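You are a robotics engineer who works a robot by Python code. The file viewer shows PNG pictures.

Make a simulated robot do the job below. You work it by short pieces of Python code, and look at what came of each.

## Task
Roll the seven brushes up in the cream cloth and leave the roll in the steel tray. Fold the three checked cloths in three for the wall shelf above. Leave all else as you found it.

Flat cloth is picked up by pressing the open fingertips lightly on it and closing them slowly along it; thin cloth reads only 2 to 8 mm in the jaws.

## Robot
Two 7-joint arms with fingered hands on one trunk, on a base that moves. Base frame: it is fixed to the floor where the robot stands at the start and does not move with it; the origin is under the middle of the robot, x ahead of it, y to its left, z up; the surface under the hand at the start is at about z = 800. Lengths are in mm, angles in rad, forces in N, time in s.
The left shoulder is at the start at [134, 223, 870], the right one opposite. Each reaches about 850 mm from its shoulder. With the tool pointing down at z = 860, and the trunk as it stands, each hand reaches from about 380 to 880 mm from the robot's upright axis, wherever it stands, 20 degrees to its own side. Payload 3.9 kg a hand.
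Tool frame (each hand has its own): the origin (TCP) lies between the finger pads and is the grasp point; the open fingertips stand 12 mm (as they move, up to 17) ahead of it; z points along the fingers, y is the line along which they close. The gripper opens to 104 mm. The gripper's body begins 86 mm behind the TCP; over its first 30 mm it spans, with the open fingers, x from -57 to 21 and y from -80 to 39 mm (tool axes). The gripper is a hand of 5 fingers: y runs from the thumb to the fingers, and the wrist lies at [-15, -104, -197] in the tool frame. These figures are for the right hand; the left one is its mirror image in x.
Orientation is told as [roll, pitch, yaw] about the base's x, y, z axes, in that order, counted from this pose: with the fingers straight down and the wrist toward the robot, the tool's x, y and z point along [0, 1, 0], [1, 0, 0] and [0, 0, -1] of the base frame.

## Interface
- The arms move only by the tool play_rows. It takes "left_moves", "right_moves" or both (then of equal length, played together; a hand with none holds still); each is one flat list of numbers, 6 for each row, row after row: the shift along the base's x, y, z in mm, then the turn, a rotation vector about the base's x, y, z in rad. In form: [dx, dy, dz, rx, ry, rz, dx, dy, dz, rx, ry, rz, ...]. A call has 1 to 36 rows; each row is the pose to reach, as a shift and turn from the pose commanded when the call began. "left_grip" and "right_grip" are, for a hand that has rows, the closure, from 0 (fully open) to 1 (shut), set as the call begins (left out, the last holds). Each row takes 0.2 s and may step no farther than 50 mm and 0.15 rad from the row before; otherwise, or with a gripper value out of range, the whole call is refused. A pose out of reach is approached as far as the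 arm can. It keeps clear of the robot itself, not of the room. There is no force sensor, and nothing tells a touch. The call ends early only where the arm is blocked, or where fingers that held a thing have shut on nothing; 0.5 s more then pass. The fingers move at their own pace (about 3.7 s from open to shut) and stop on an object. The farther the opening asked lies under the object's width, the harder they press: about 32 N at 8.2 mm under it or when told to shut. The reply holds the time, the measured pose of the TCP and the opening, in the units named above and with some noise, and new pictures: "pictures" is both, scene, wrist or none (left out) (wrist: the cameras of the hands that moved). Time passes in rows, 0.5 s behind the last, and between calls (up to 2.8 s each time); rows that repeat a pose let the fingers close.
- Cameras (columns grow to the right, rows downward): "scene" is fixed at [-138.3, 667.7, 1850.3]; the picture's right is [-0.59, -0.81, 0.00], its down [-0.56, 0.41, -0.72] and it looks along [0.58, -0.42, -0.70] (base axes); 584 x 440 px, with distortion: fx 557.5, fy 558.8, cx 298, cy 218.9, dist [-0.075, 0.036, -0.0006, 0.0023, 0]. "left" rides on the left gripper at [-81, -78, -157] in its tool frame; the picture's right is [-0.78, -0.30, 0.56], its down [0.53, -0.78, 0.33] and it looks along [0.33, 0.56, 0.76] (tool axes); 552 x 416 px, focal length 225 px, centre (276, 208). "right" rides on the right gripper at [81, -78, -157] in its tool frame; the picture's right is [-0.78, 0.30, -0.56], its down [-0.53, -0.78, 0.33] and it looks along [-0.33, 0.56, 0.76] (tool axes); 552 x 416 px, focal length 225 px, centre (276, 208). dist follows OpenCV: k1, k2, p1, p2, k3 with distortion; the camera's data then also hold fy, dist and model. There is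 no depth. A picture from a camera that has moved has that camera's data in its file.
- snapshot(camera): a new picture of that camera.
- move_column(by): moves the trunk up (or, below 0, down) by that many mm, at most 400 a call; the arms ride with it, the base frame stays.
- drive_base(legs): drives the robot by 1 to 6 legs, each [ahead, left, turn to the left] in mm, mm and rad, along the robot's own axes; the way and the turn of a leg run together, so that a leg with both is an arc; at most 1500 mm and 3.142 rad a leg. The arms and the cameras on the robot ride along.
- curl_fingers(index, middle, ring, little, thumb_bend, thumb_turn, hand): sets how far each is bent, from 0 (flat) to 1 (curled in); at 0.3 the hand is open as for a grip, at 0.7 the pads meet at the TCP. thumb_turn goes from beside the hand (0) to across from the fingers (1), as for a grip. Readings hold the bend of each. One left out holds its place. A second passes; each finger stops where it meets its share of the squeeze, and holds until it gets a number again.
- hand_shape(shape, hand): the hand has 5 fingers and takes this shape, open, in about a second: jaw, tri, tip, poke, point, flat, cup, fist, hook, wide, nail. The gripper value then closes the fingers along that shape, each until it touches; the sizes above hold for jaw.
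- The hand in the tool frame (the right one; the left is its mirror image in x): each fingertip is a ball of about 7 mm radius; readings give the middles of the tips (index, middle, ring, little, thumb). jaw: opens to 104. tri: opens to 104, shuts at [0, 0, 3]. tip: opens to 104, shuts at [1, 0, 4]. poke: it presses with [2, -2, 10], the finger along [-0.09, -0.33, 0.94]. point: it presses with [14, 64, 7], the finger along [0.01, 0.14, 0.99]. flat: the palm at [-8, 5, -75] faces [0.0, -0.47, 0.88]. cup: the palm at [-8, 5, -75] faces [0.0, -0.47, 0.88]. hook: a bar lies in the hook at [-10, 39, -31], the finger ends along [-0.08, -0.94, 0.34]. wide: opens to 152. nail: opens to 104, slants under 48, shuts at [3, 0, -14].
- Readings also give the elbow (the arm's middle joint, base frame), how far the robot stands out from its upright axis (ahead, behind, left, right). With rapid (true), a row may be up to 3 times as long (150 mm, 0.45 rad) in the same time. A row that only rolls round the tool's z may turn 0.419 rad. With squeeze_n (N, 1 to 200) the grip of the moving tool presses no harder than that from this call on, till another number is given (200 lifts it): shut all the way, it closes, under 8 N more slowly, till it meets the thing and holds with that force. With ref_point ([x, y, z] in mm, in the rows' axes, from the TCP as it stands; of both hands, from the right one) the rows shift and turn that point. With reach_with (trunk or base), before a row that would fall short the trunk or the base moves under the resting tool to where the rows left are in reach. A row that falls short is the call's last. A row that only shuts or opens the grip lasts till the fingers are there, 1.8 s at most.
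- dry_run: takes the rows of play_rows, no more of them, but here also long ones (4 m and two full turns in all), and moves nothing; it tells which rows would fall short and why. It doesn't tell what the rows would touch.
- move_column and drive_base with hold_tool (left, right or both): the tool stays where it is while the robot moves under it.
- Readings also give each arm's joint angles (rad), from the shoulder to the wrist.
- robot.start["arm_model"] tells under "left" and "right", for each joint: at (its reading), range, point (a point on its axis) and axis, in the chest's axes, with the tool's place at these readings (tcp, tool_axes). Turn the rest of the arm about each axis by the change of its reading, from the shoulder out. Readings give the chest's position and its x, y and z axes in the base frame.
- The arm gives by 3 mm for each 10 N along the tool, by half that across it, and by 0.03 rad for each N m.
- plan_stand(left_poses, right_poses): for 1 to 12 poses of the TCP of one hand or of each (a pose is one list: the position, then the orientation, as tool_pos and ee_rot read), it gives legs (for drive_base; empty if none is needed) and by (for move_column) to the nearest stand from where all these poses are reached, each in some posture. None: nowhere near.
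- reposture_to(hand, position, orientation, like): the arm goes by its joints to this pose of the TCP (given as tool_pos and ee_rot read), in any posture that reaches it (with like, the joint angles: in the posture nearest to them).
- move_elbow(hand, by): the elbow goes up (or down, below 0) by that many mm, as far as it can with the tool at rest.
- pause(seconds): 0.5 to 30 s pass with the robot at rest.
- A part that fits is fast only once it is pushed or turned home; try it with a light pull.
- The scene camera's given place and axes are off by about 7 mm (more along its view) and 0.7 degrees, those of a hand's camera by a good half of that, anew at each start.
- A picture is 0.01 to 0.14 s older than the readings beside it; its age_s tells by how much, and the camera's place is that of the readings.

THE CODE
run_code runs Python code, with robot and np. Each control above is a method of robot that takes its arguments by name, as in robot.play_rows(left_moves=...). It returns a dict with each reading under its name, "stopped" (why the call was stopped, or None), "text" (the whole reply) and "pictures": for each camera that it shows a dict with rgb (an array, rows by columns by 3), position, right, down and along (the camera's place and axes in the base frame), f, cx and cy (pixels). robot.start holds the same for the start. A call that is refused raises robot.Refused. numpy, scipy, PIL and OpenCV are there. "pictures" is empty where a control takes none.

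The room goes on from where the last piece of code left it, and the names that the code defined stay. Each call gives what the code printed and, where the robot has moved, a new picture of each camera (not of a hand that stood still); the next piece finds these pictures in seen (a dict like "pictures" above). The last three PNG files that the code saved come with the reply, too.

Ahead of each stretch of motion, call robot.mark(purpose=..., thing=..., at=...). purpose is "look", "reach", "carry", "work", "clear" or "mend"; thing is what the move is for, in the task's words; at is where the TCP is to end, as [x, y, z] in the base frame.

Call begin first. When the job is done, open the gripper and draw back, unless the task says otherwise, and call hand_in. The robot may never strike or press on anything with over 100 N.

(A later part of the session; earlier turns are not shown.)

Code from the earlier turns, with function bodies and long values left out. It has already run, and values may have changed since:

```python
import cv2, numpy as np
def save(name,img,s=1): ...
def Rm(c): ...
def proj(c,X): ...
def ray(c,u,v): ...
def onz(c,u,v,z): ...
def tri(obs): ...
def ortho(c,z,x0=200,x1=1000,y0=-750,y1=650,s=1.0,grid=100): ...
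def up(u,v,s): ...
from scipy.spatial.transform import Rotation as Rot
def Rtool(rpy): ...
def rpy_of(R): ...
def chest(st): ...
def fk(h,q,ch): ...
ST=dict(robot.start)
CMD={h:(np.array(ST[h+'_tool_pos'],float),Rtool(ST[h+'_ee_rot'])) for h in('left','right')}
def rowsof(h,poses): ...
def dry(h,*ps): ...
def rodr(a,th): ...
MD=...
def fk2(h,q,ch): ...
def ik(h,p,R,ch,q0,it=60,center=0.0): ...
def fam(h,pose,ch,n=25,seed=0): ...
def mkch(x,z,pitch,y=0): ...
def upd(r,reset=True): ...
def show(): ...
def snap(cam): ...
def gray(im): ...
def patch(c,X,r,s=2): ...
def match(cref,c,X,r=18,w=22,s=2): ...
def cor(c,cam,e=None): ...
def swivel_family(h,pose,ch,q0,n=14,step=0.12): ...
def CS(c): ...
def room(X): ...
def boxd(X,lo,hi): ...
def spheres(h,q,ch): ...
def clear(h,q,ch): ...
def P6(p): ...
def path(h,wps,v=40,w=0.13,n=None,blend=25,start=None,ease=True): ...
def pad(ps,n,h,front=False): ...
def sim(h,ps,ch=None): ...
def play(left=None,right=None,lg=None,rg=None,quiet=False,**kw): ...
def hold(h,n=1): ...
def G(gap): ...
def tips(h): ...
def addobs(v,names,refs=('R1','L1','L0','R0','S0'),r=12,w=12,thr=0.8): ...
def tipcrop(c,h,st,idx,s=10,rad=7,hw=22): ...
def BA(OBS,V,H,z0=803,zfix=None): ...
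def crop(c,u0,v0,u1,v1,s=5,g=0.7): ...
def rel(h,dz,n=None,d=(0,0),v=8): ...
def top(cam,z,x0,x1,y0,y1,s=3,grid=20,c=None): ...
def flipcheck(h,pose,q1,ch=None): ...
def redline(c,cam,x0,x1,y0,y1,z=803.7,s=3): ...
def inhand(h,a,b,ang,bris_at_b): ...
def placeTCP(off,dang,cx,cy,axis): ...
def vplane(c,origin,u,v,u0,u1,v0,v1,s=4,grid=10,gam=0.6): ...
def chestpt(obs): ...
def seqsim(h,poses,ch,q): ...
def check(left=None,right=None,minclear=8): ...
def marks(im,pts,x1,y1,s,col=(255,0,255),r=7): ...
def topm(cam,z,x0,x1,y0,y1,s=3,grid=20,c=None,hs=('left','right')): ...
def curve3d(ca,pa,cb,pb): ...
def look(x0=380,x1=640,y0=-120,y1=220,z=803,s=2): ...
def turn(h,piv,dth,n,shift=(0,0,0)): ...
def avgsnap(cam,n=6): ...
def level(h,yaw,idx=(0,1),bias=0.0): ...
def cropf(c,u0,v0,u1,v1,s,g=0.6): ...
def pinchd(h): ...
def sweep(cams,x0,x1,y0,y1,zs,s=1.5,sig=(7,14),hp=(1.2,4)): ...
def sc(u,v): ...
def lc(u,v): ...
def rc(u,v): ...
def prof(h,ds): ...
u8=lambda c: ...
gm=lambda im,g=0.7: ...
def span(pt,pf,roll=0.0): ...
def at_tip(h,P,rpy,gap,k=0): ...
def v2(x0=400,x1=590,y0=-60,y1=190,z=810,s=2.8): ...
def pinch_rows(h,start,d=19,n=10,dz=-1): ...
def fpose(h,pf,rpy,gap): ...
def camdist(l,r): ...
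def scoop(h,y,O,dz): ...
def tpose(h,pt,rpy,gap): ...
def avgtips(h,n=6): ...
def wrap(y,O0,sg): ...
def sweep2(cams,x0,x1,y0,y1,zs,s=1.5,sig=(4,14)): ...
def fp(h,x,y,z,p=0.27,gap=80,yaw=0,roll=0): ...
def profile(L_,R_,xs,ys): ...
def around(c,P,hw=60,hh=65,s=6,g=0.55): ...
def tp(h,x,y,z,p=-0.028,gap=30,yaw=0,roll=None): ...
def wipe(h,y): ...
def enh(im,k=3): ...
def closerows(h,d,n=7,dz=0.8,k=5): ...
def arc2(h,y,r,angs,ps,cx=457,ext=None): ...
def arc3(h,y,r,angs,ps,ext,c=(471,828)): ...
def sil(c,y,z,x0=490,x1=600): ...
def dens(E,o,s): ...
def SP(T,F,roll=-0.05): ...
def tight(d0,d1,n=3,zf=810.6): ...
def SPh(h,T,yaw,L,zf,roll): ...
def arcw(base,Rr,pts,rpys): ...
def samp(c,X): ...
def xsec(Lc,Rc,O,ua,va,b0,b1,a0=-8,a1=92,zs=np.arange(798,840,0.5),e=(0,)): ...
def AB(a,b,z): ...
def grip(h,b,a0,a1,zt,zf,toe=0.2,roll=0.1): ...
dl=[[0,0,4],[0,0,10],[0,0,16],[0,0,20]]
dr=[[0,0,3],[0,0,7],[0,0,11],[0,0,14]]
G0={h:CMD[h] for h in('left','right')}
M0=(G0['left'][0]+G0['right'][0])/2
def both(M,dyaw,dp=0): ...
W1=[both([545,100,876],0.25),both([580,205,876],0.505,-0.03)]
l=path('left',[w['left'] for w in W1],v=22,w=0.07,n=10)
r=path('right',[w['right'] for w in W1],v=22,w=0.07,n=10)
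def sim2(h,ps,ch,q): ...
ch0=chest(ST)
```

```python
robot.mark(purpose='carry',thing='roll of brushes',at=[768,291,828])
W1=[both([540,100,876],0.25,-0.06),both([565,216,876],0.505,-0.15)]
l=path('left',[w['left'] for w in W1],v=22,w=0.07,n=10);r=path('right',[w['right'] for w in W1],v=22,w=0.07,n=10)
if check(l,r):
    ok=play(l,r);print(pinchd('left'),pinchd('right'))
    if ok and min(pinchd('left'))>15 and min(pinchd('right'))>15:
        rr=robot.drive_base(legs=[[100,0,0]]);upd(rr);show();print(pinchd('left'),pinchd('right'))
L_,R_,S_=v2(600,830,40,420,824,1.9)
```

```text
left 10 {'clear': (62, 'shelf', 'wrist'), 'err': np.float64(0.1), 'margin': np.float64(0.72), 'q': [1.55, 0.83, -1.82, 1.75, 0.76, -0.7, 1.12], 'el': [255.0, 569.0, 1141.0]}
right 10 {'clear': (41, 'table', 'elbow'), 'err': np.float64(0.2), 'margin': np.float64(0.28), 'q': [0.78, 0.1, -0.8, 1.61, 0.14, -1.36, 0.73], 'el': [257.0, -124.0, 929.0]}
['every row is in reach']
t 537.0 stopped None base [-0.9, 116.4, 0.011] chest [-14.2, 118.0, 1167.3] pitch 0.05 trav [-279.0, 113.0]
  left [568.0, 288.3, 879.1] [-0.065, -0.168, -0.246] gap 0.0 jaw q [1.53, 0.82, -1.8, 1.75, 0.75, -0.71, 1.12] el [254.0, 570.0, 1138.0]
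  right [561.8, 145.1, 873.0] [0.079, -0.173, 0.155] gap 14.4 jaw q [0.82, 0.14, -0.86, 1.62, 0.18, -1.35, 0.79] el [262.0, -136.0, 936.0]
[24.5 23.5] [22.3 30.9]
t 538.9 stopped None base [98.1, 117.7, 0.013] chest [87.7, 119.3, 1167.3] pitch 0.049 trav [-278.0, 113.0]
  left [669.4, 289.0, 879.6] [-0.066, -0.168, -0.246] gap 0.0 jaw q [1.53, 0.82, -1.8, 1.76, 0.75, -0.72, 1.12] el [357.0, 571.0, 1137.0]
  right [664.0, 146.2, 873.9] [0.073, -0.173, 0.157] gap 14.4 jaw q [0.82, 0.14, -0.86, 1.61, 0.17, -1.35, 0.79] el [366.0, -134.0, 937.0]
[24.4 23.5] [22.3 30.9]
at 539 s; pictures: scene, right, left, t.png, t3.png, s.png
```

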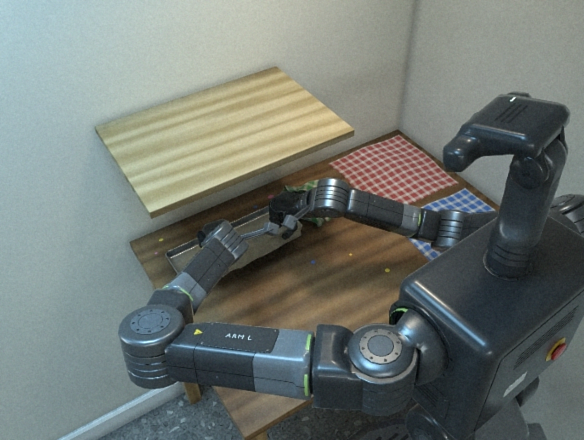

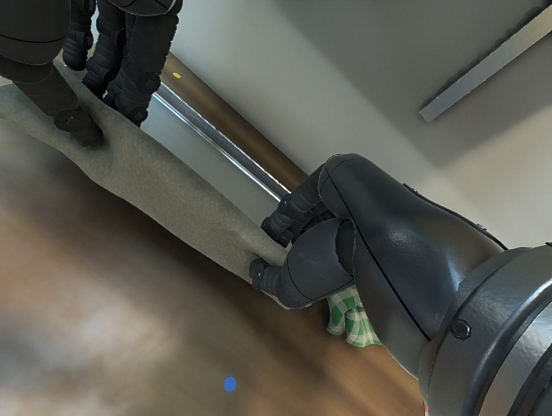

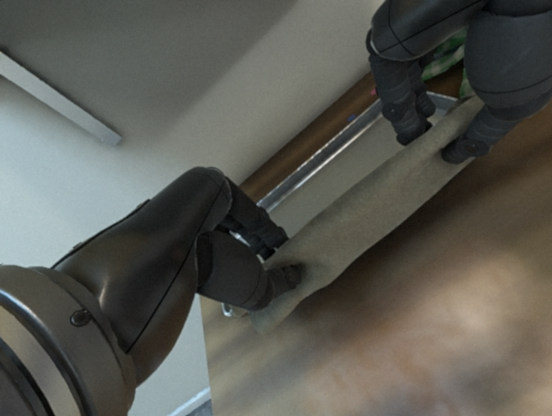

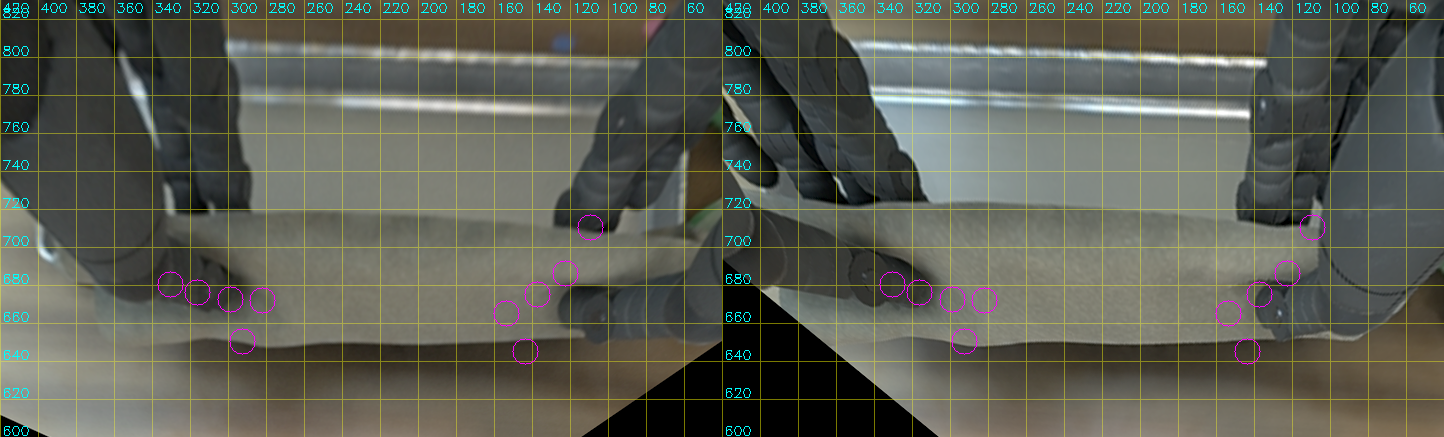

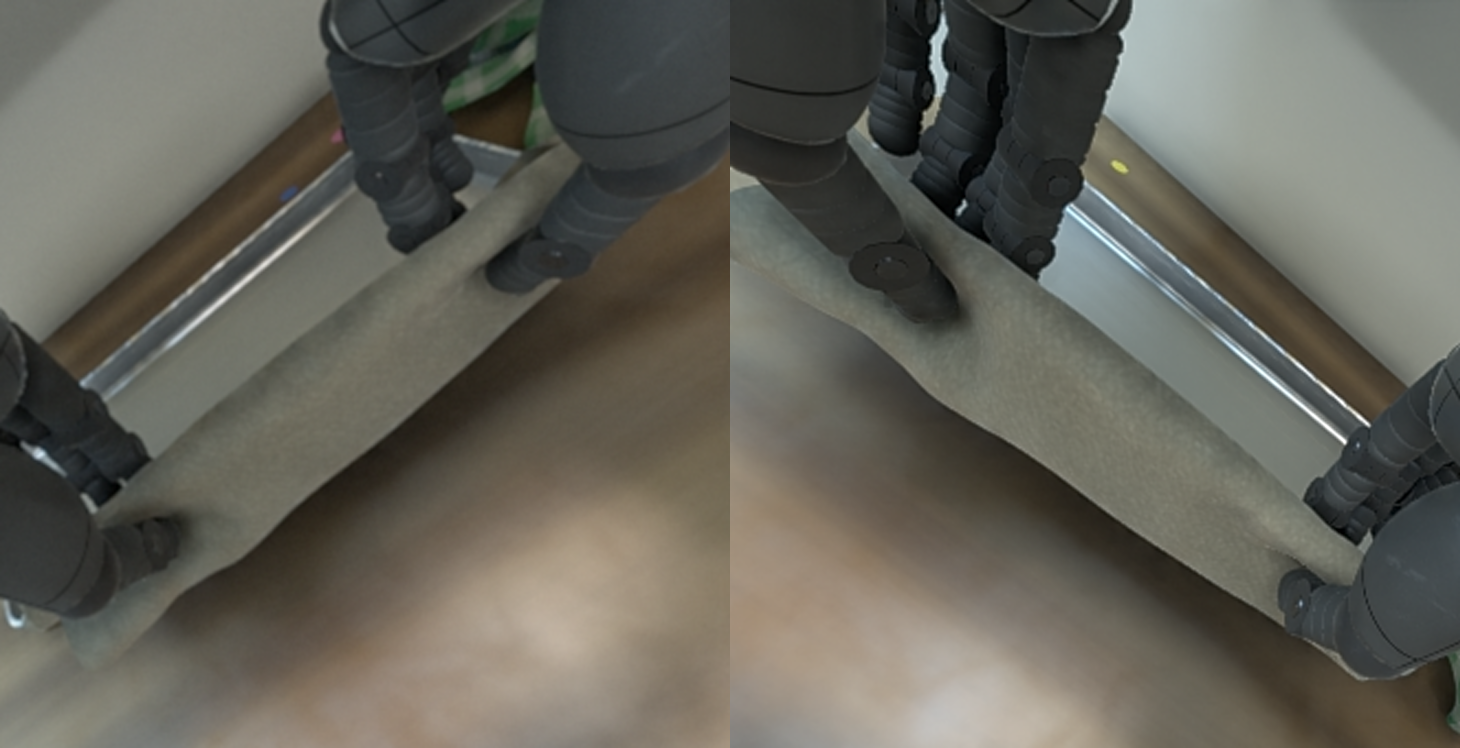

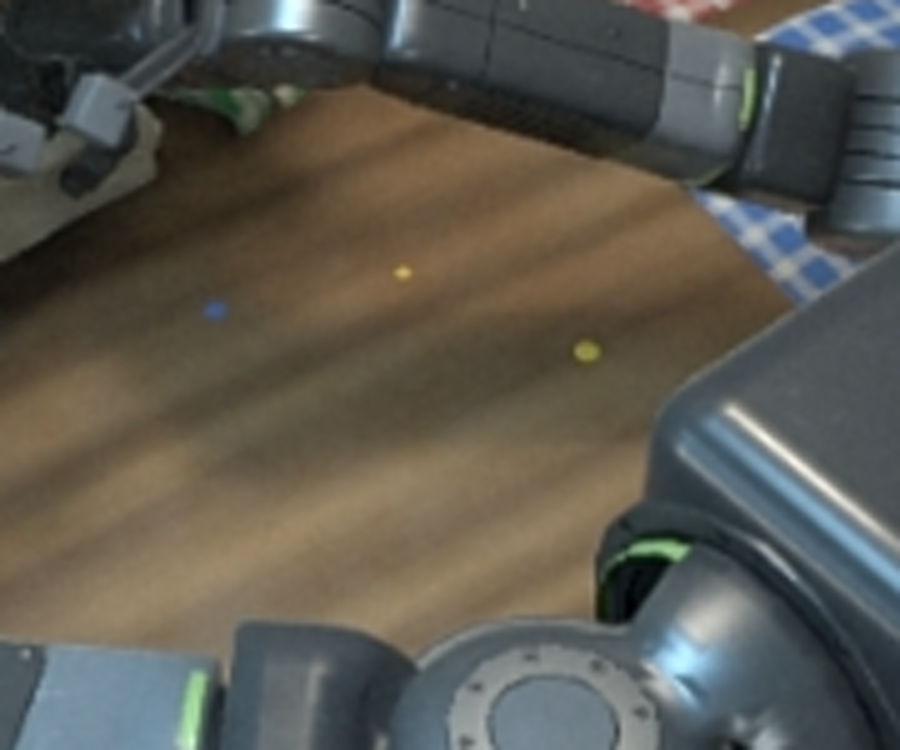

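```python
W2=[both([728,221,876],0.505,-0.15),both([727,221,843],0.505,-0.11)]
l=path('left',[W2[0]['left']],v=14,n=6);r=path('right',[W2[0]['right']],v=14,n=6)
l+=path('left',[W2[1]['left']],v=8,n=5,start=l[-1]);r+=path('right',[W2[1]['right']],v=8,n=5,start=r[-1])
if check(l,r):
    play(l,r);print(pinchd('left'),pinchd('right'))
L_,R_,S_=v2(650,830,40,420,812,1.9)
save('s.png',cropf(S_,150,170,330,310,5,0.8))
```

```text
left 11 {'clear': (27, 'shelf', 'wrist'), 'err': np.float64(0.4), 'margin': np.float64(0.72), 'q': [1.52, 0.66, -1.85, 1.41, 0.98, -0.56, 0.9], 'el': [390.0, 532.0, 1130.0]}
right 11 {'clear': (34, 'shelf', 'wrist'), 'err': np.float64(0.4), 'margin': np.float64(0.46), 'q': [0.91, 0.06, -0.84, 1.26, 0.24, -1.16, 0.71], 'el': [387.0, -107.0, 958.0]}
['every row is in reach']
t 542.2 stopped None base [98.0, 117.7, 0.013] chest [88.5, 119.3, 1167.1] pitch 0.05 trav [-278.0, 113.0]
  left [730.4, 292.7, 845.9] [-0.072, -0.129, -0.251] gap 0.0 jaw q [1.51, 0.66, -1.84, 1.41, 0.97, -0.56, 0.9] el [389.0, 531.0, 1128.0]
  right [725.0, 149.7, 840.0] [0.082, -0.133, 0.155] gap 13.4 jaw q [0.9, 0.06, -0.83, 1.26, 0.23, -1.16, 0.7] el [384.0, -106.0, 956.0]
[23.5 22.9] [21.1 29.7]
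at 542 s; pictures: scene, right, left, t.png, t3.png, s.png
```

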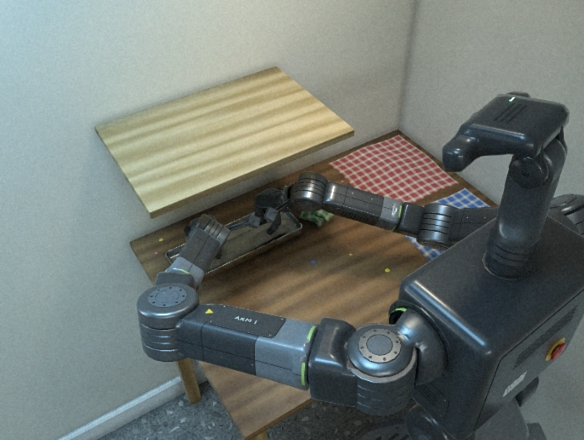

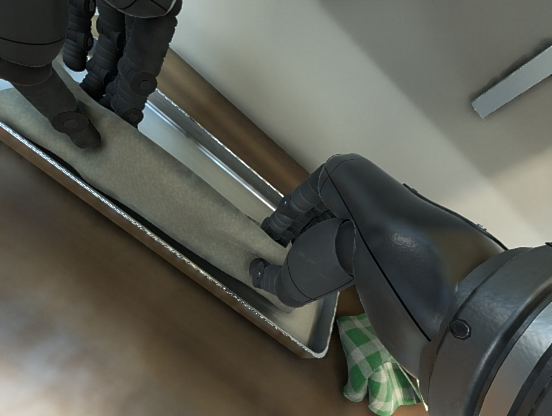

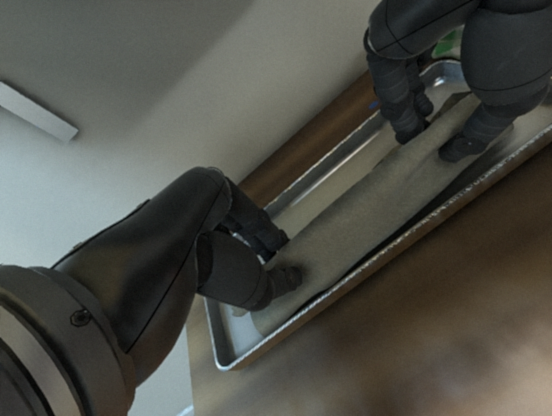

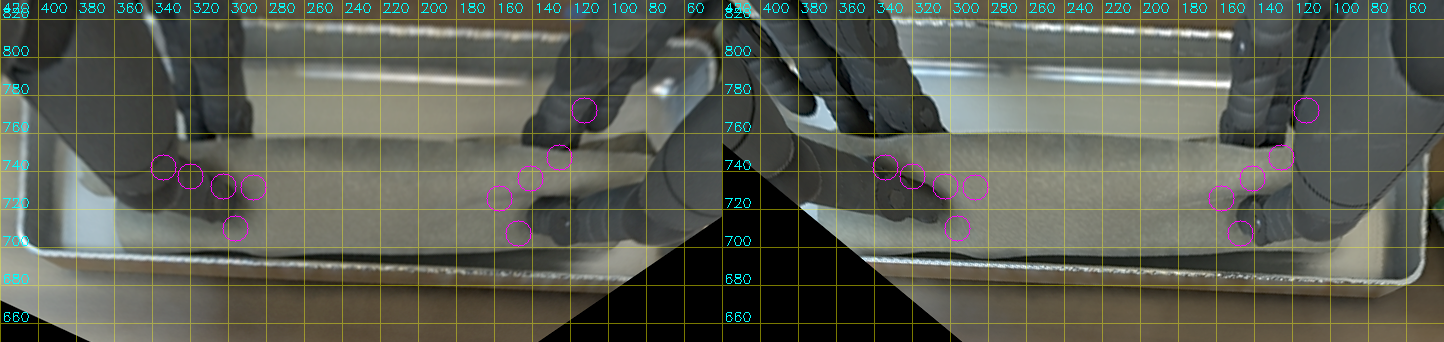

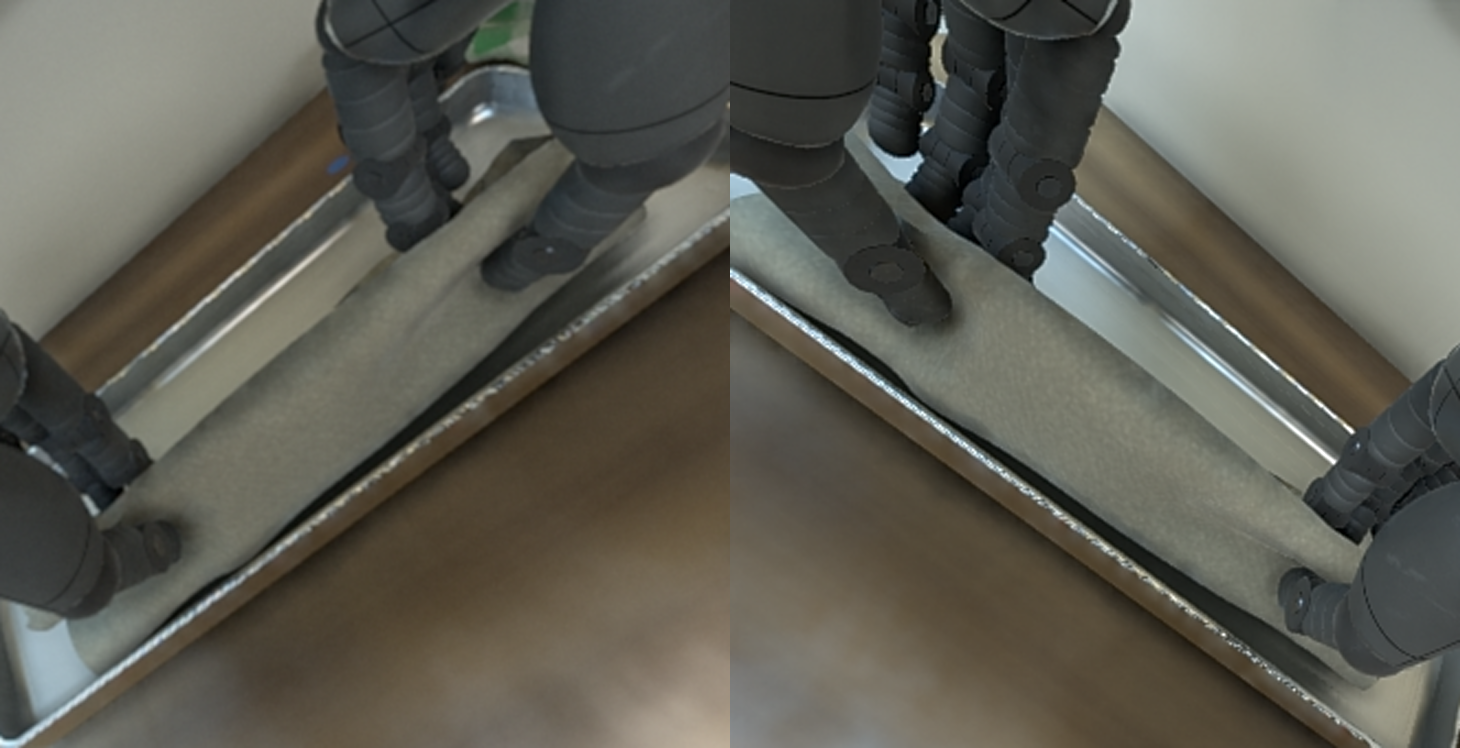

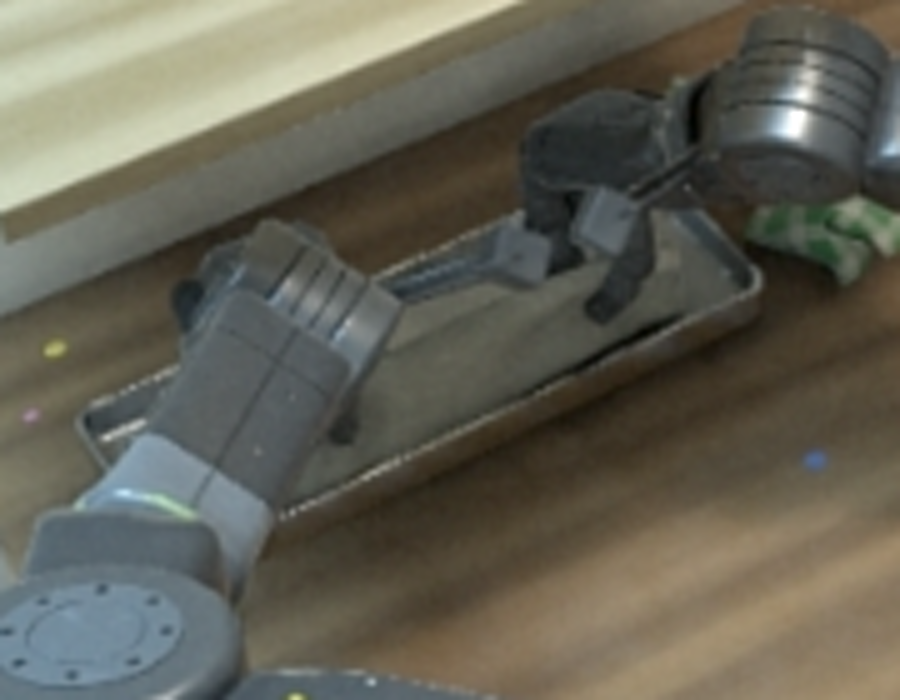

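```python
W3=[both([742,220,841],0.505,-0.09),both([755,220,835],0.505,-0.07),both([762,219,826],0.5,-0.05)]
W3[-1]['left']=(W3[-1]['left'][0]+[3,0,-2],W3[-1]['left'][1])
l=path('left',[w['left'] for w in W3],v=7,n=7);r=path('right',[w['right'] for w in W3],v=7,n=7)
if check(l,r):
    play(l,r);print(pinchd('left'),pinchd('right'));print(tips('left').round(),tips('right').round())
L_,R_,S_=v2(650,830,40,420,812,1.9)
save('s.png',cropf(S_,150,170,330,310,5,0.8))
```

```text
left 7 {'clear': (42, 'shelf', 'fore'), 'err': np.float64(0.2), 'margin': np.float64(0.7), 'q': [1.49, 0.52, -1.86, 1.11, 1.32, -0.52, 0.57], 'el': [414.0, 491.0, 1119.0]}
right 7 {'clear': (50, 'brk1h', 'wrist'), 'err': np.float64(0.3), 'margin': np.float64(0.39), 'q': [0.99, -0.01, -0.81, 0.98, 0.32, -1.06, 0.61], 'el': [403.0, -82.0, 982.0]}
['every row is in reach']
t 544.2 stopped None base [97.9, 117.7, 0.013] chest [84.0, 118.8, 1167.2] pitch 0.046 trav [-278.0, 113.0]
  left [767.2, 289.6, 836.4] [-0.092, -0.082, -0.25] gap 0.0 jaw q [1.49, 0.52, -1.83, 1.11, 1.32, -0.53, 0.57] el [412.0, 491.0, 1119.0]
  right [758.8, 148.4, 832.1] [0.096, -0.084, 0.148] gap 8.6 jaw q [1.0, -0.02, -0.8, 0.98, 0.31, -1.05, 0.61] el [403.0, -81.0, 983.0]
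[23.9 24.5] [21.4 31.7]
[[766. 284. 834.]
 [768. 299. 832.]
 [774. 317. 833.]
 [779. 331. 844.]
 [744. 294. 830.]] [[756. 153. 830.]
 [767. 139. 829.]
 [780. 124. 832.]
 [806. 111. 844.]
 [736. 146. 828.]]
at 544 s; pictures: scene, right, left, t.png, t3.png, s.png
```

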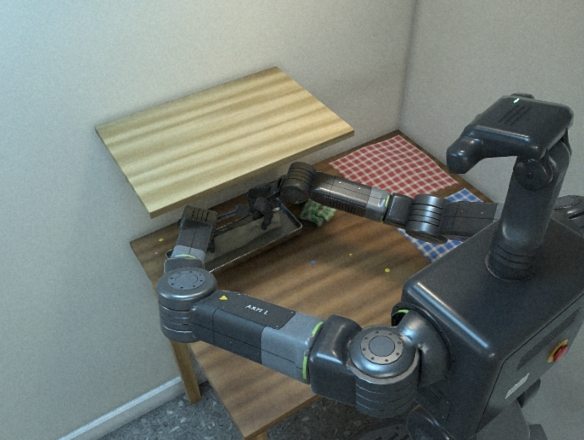

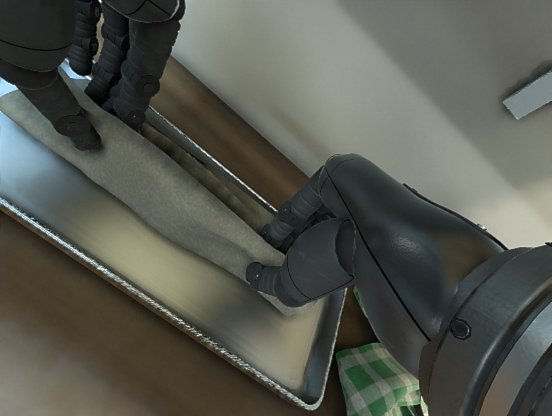

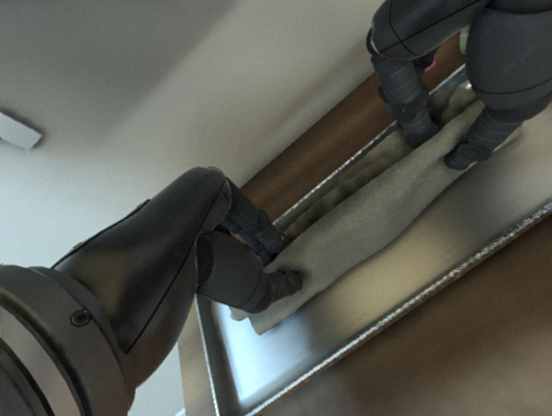

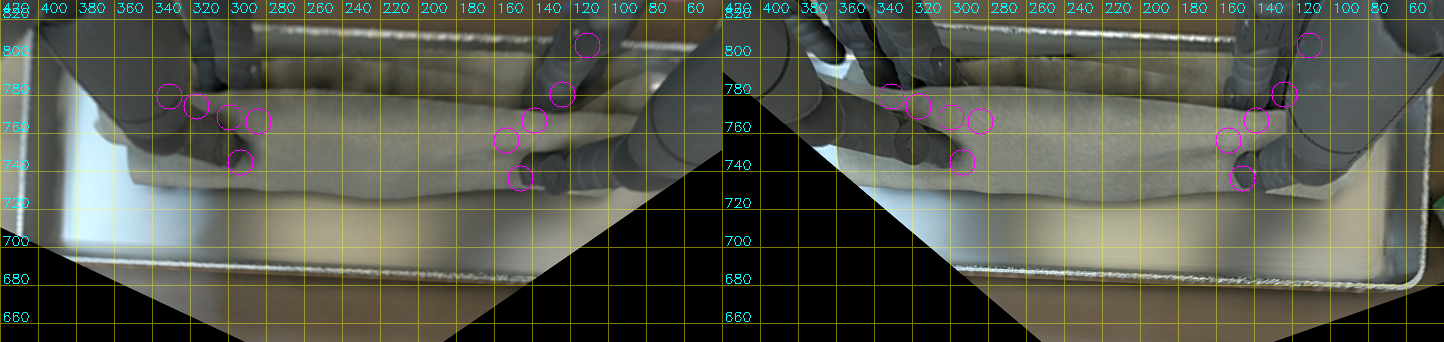

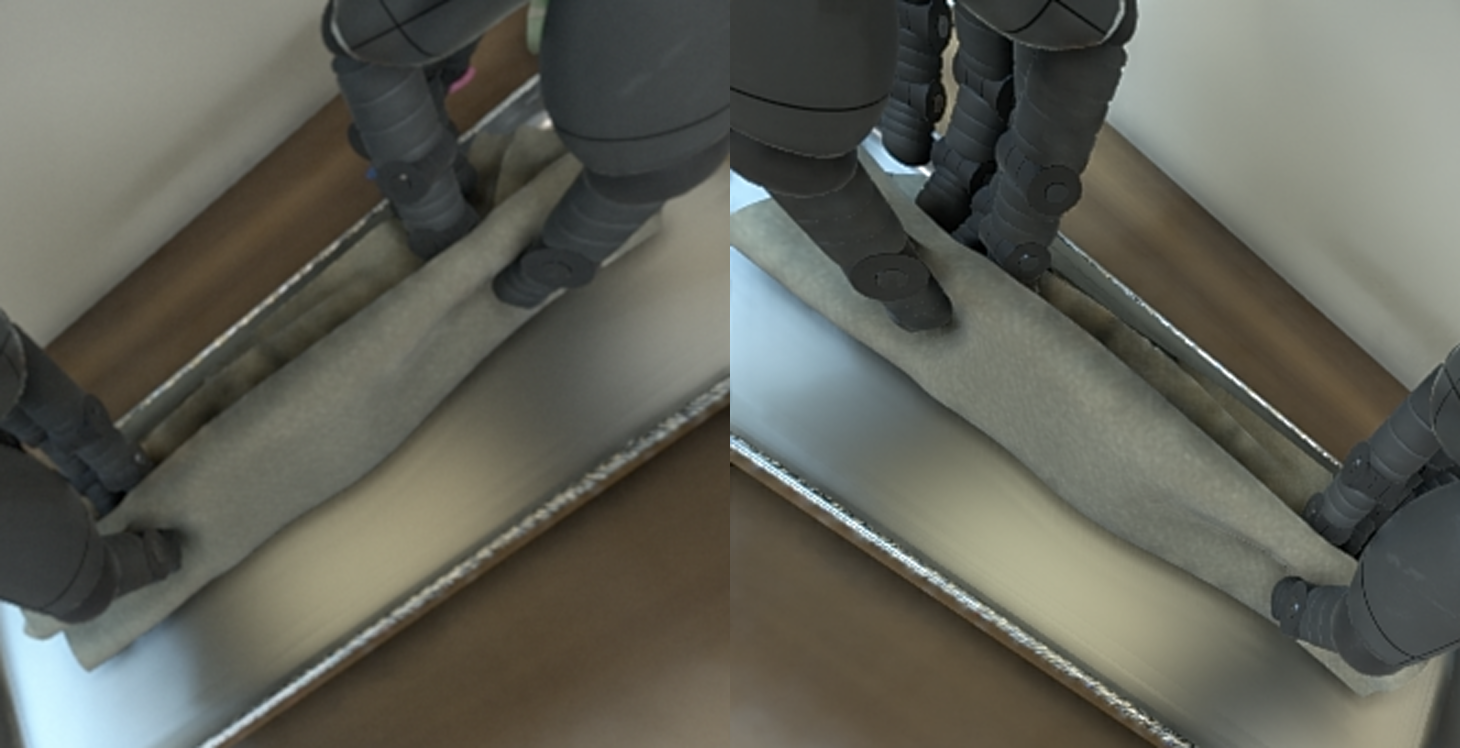

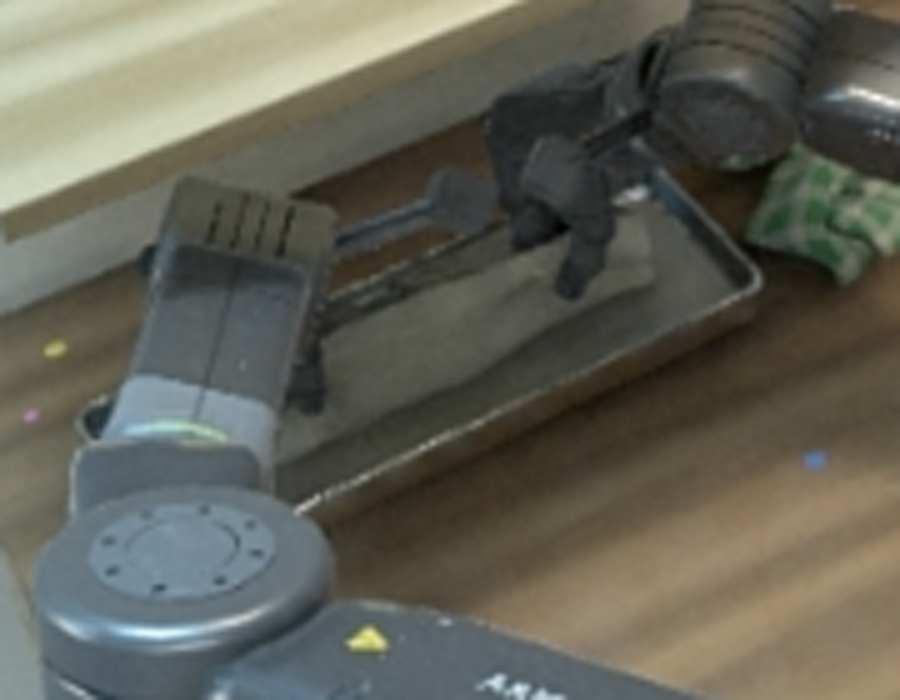

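```python
robot.mark(purpose='clear',thing='roll of brushes',at=[705,320,862])
d=[[-3,0,6],[-6,0,10],[-7,0,11],[-7,0,12],[-6,0,16],[-5,0,24]]
l=prof('left',d);r=prof('right',d)
l+=path('left',[[750,296,866,-0.08,-0.15,-0.2],[715,318,864,-0.1,-0.15,-0.15]],v=16,n=4,start=l[-1])
r+=path('right',[[742,144,864,0.09,-0.15,0.12],[705,125,862,0.1,-0.15,0.1]],v=16,n=4,start=r[-1])
if check(l,r):
    play(l,r,lg=G(34),rg=G(38))
L_,R_,S_=v2(650,830,40,420,815,1.9)
save('s.png',cropf(S_,150,170,330,310,5,0.8))
```

```text
left 10 {'clear': (30, 'shelf', 'fore'), 'err': np.float64(0.3), 'margin': np.float64(0.7), 'q': [1.55, 0.76, -1.85, 1.52, 0.89, -0.61, 1.06], 'el': [368.0, 555.0, 1139.0]}
right 10 {'clear': (31, 'brk1h', 'wrist'), 'err': np.float64(0.2), 'margin': np.float64(0.38), 'q': [0.86, 0.13, -0.8, 1.43, 0.22, -1.26, 0.75], 'el': [374.0, -129.0, 948.0]}
['every row is in reach']
t 547.1 stopped None base [98.0, 117.7, 0.013] chest [88.0, 119.2, 1168.1] pitch 0.049 trav [-278.0, 113.0]
  left [715.5, 318.0, 864.1] [-0.101, -0.147, -0.148] gap 34.9 jaw q [1.55, 0.76, -1.86, 1.53, 0.87, -0.61, 1.08] el [370.0, 556.0, 1140.0]
  right [705.3, 124.3, 861.5] [0.099, -0.147, 0.101] gap 35.5 jaw q [0.86, 0.14, -0.82, 1.45, 0.22, -1.26, 0.76] el [375.0, -134.0, 948.0]
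at 547 s; pictures: scene, right, left, t.png, t3.png, s.png
```

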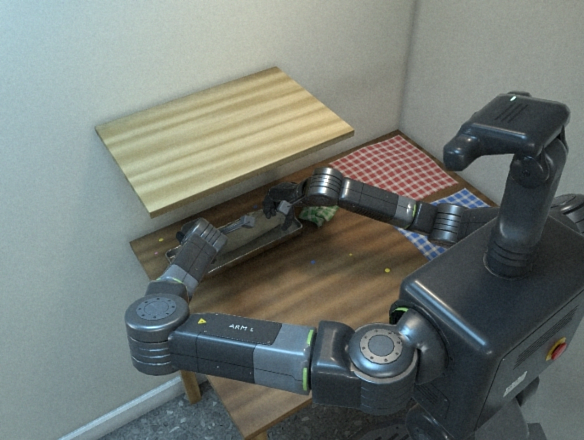

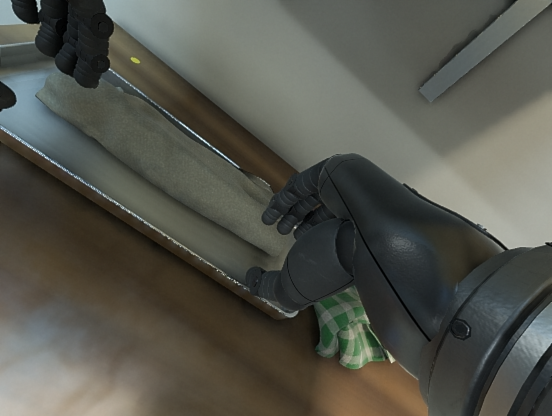

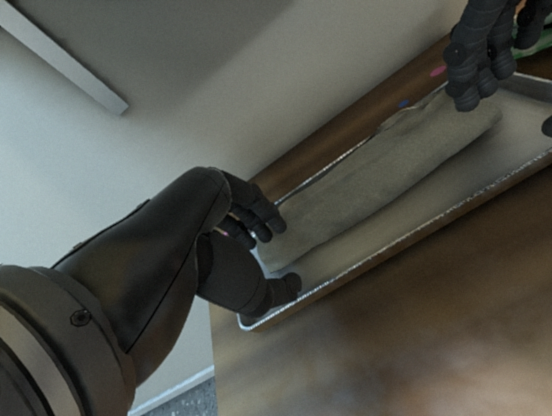

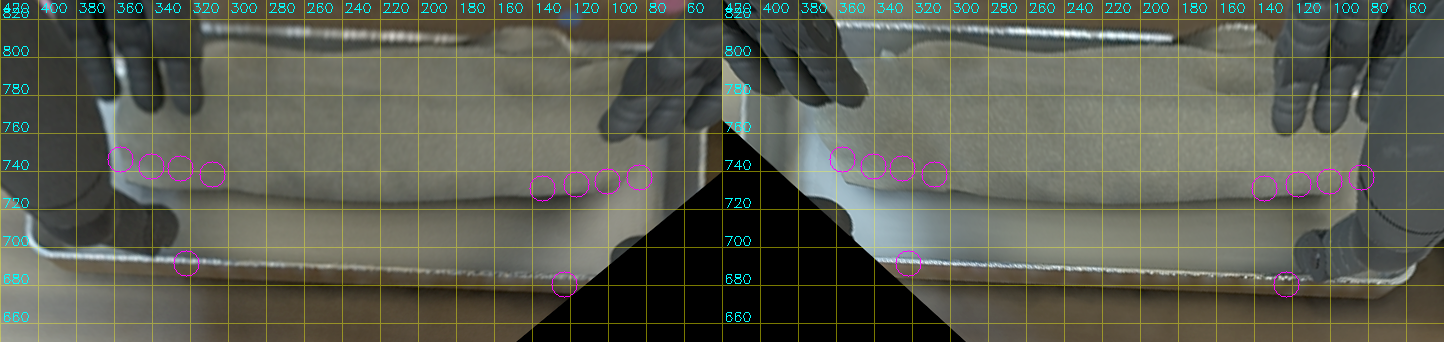

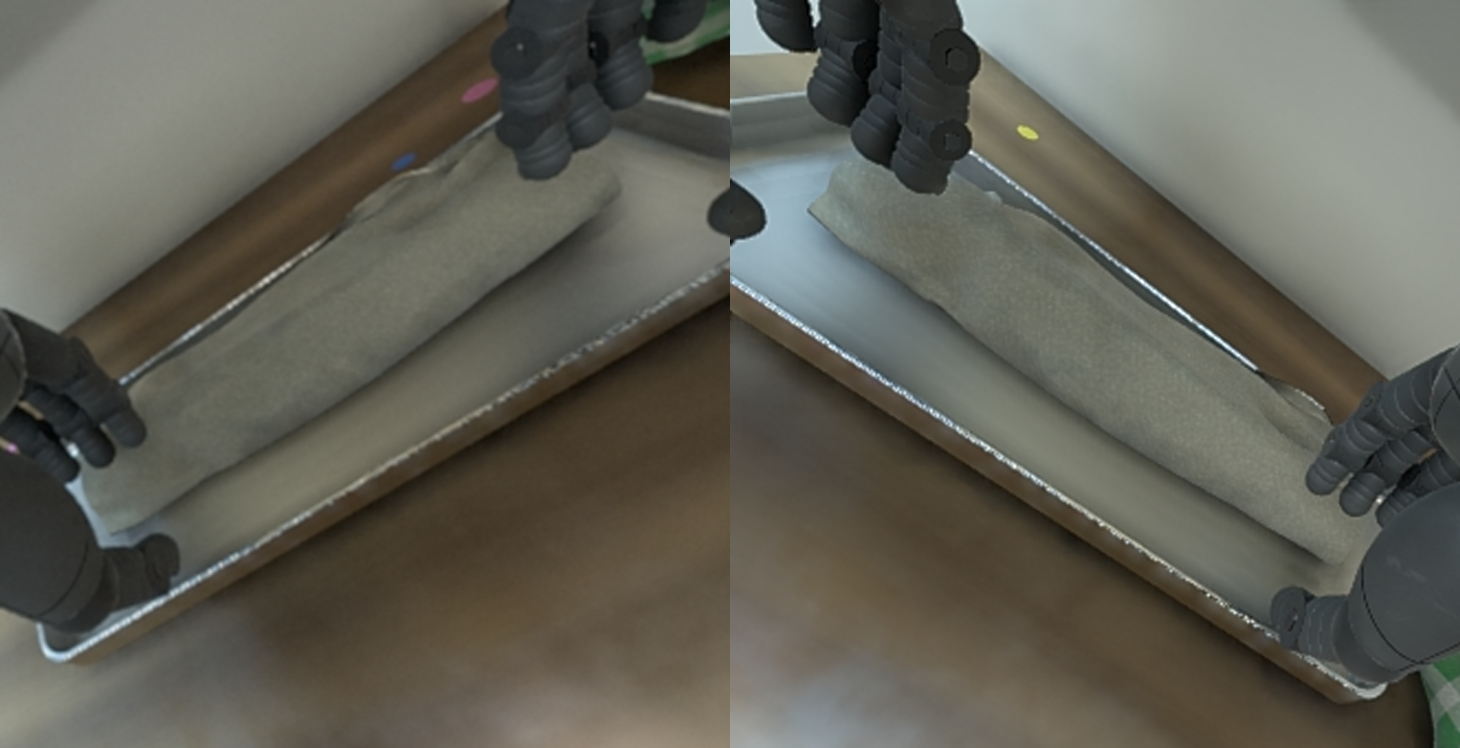

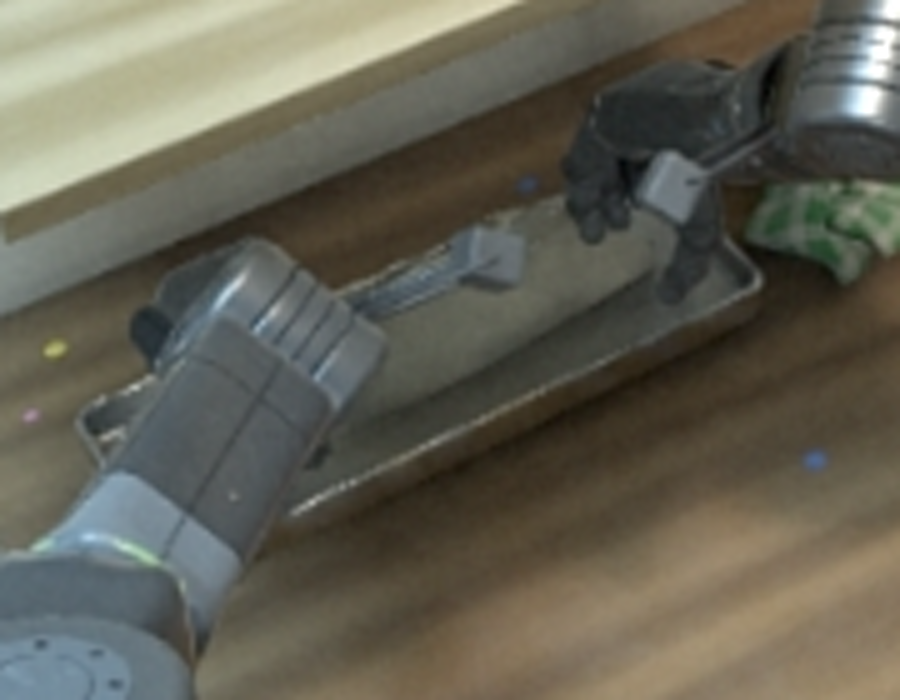

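```python
L_,R_,S_=v2(660,840,40,420,820,3)
```

```text
at 547 s; pictures: t3.png, s.png
```

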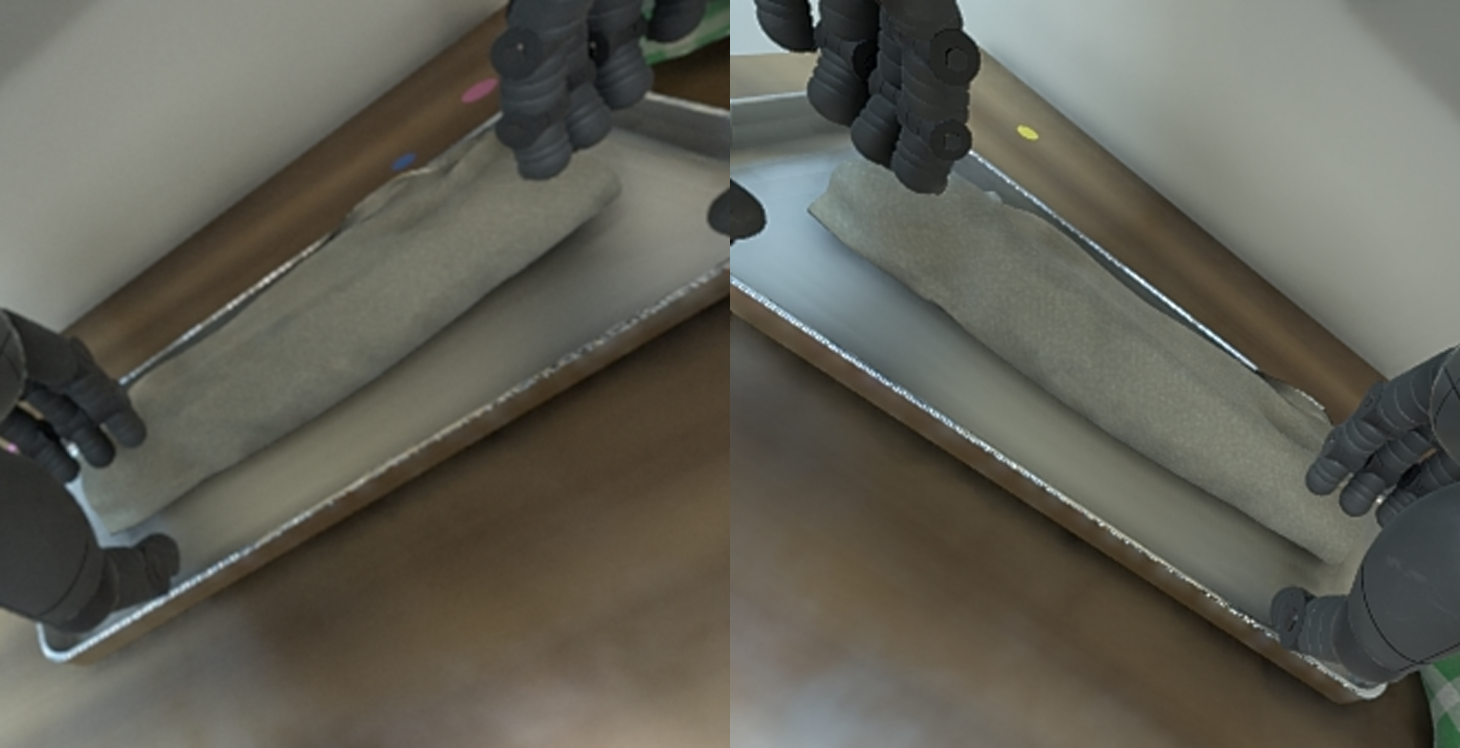

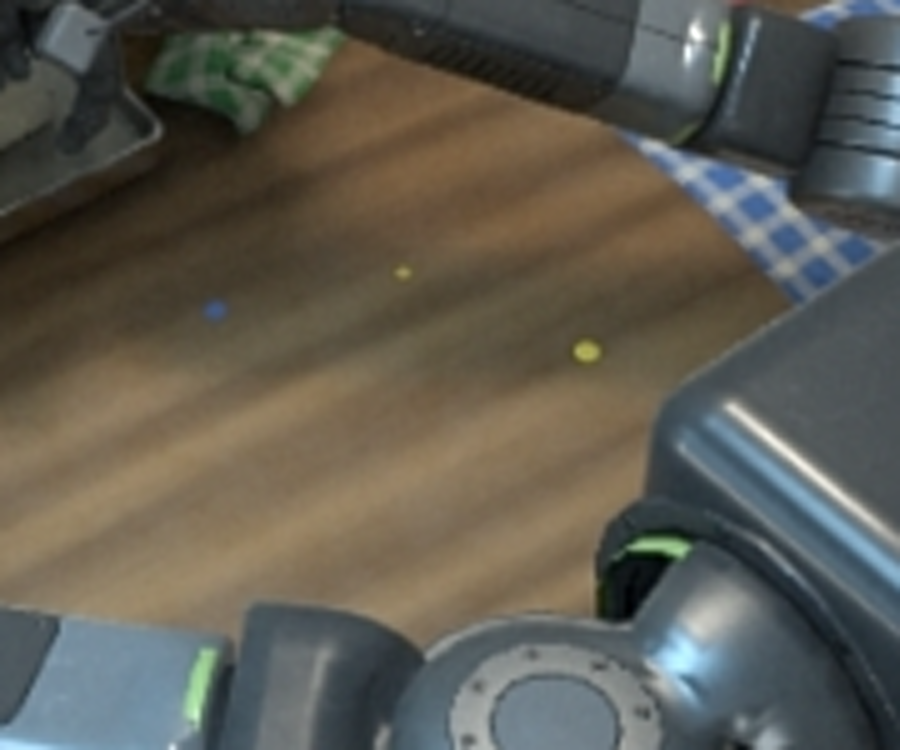

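```python
save('t.png',np.hstack([gm(topm('left',822,680,840,60,400,2.2,20,c=u8(L_))),gm(topm('right',822,680,840,60,400,2.2,20,c=u8(R_)))]))
save('t3.png',np.hstack([around(cor(L_,'left'),[795,150,822],60,50,6),around(cor(R_,'right'),[795,150,822],60,50,6)]))
print(ST['text'] if 'text' in ST else ST.keys())
```

```text
crop 335 73 6
crop 199 137 6
time_s: 0.0
left_tool_pos: [488.9, 301.4, 1004.7]
left_ee_rot: [-0.002, 0.002, 0.0]
left_finger_gap: 103.7
left_shape: jaw
left_bend: [0.3, 0.3, 0.3, 0.3, 0.3, 0.97]
left_fingertips: [[-6.0, 57.8, 2.8], [10.4, 58.3, 4.3], [27.6, 60.0, -0.4], [43.5, 57.2, -18.8], [0.1, -59.3, 1.8]]
left_joint angles: [2.791, 1.065, -1.356, 1.801, 1.703, -1.864, 0.763]
left_elbow: [258.0, 500.0, 994.0]
right_tool_pos: [434.3, -49.9, 1022.0]
right_ee_rot: [-0.002, 0.002, 0.0]
right_finger_gap: 103.7
right_shape: jaw
right_bend: [0.3, 0.3, 0.3, 0.3, 0.3, 0.97]
right_fingertips: [[6.3, 58.2, 3.6], [-11.3, 58.4, 3.7], [-28.1, 59.0, 0.5], [-42.8, 57.2, -18.6], [-0.9, -59.1, 2.0]]
right_joint angles: [2.84, 0.433, -1.257, 1.784, -1.33, 1.908, -1.726]
right_elbow: [339.0, -343.0, 1096.0]
trunk travel left (down, up): [-31.0, 361.0]
robot x, y, heading: [0.4, 0.8, -0.001]
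stands out: [560.0, 460.0, 570.0, 410.0]
chest position: [100.6, 1.0, 890.3]
chest axes: [[0.8963, -0.0005, -0.4434], [0.0, 1.0, -0.0012], [0.4434, 0.0011, 0.8963]]
at 547 s; pictures: t.png, t3.png
```

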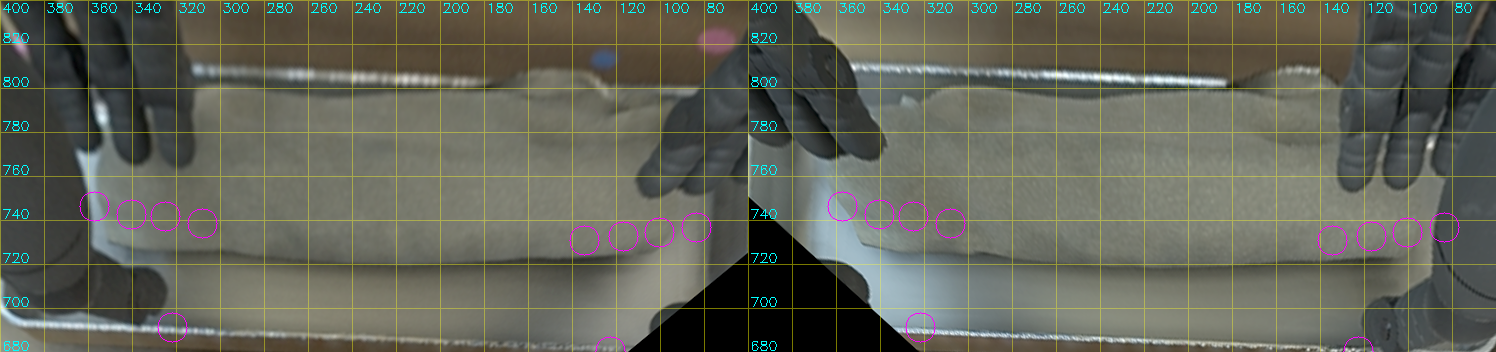

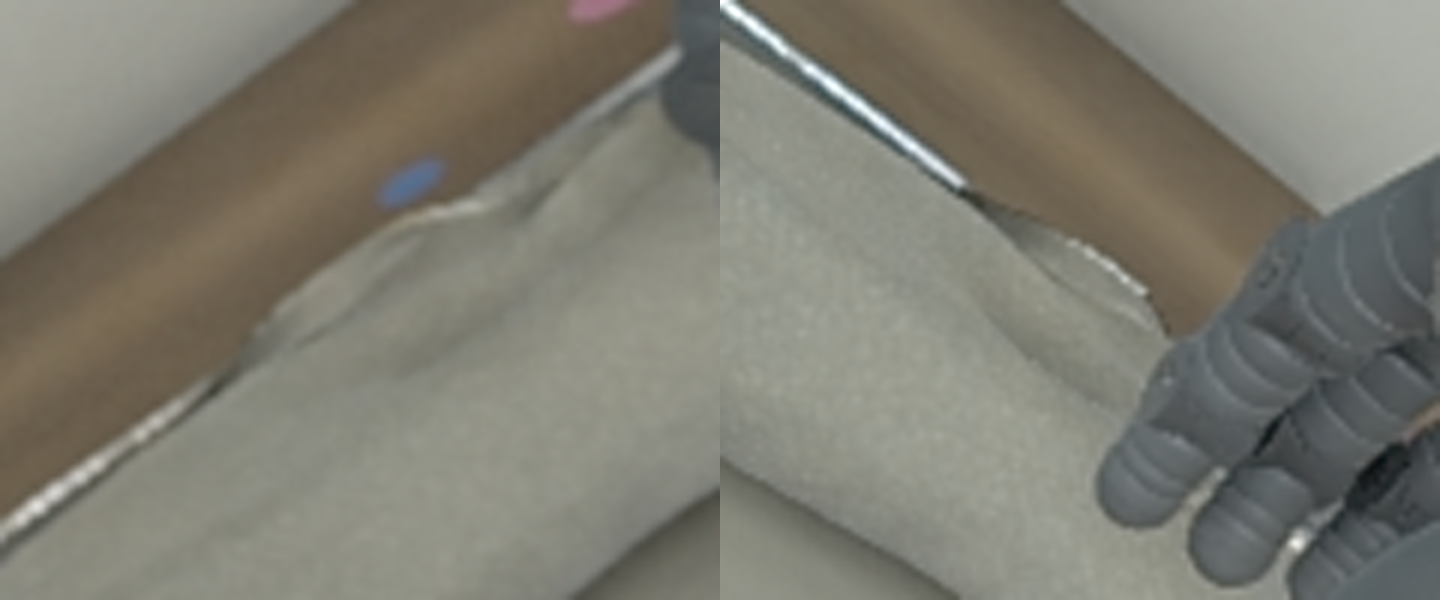

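```python
print(tips('right').round(0))
A0,g=span([707,166,850],[783,162,852],roll=0.03);A1,g=span([707,166,817],[783,162,817],roll=0.03)
print(A0[0],rpy_of(A0[1]),A1[0],rpy_of(A1[1]),g)
pr=path('right',[A0,A1],v=[20,9])
pl=path('left',[[660,335,868,-.05,-.15,-.05],[570,330,880,0,-.1,0]],n=len(pr))
print(check(pl,pr))
```

```text
[[731. 134. 862.]
 [733. 116. 860.]
 [734. 100. 863.]
 [737.  83. 873.]
 [680. 123. 855.]]
[744.85658394 163.91142976 854.19555741] [ 0.03       -0.04333389 -0.05258306] [744.94040199 163.90701828 820.19809357] [ 0.03       -0.01707996 -0.05258306] 62.105190361761785
left 8 {'clear': (41, 'shelf', 'wrist'), 'err': np.float64(0.2), 'margin': np.float64(0.37), 'q': [1.55, 0.99, -1.84, 2.15, 0.59, -1.12, 1.45], 'el': [316.0, 607.0, 1145.0]}
right 8 {'clear': (36, 'brk1h', 'wrist'), 'err': np.float64(0.1), 'margin': np.float64(0.27), 'q': [1.02, -0.13, -0.84, 0.9, 0.15, -1.22, 0.85], 'el': [404.0, -45.0, 993.0]}
['every row is in reach']
True
at 547 s; pictures: scene
```

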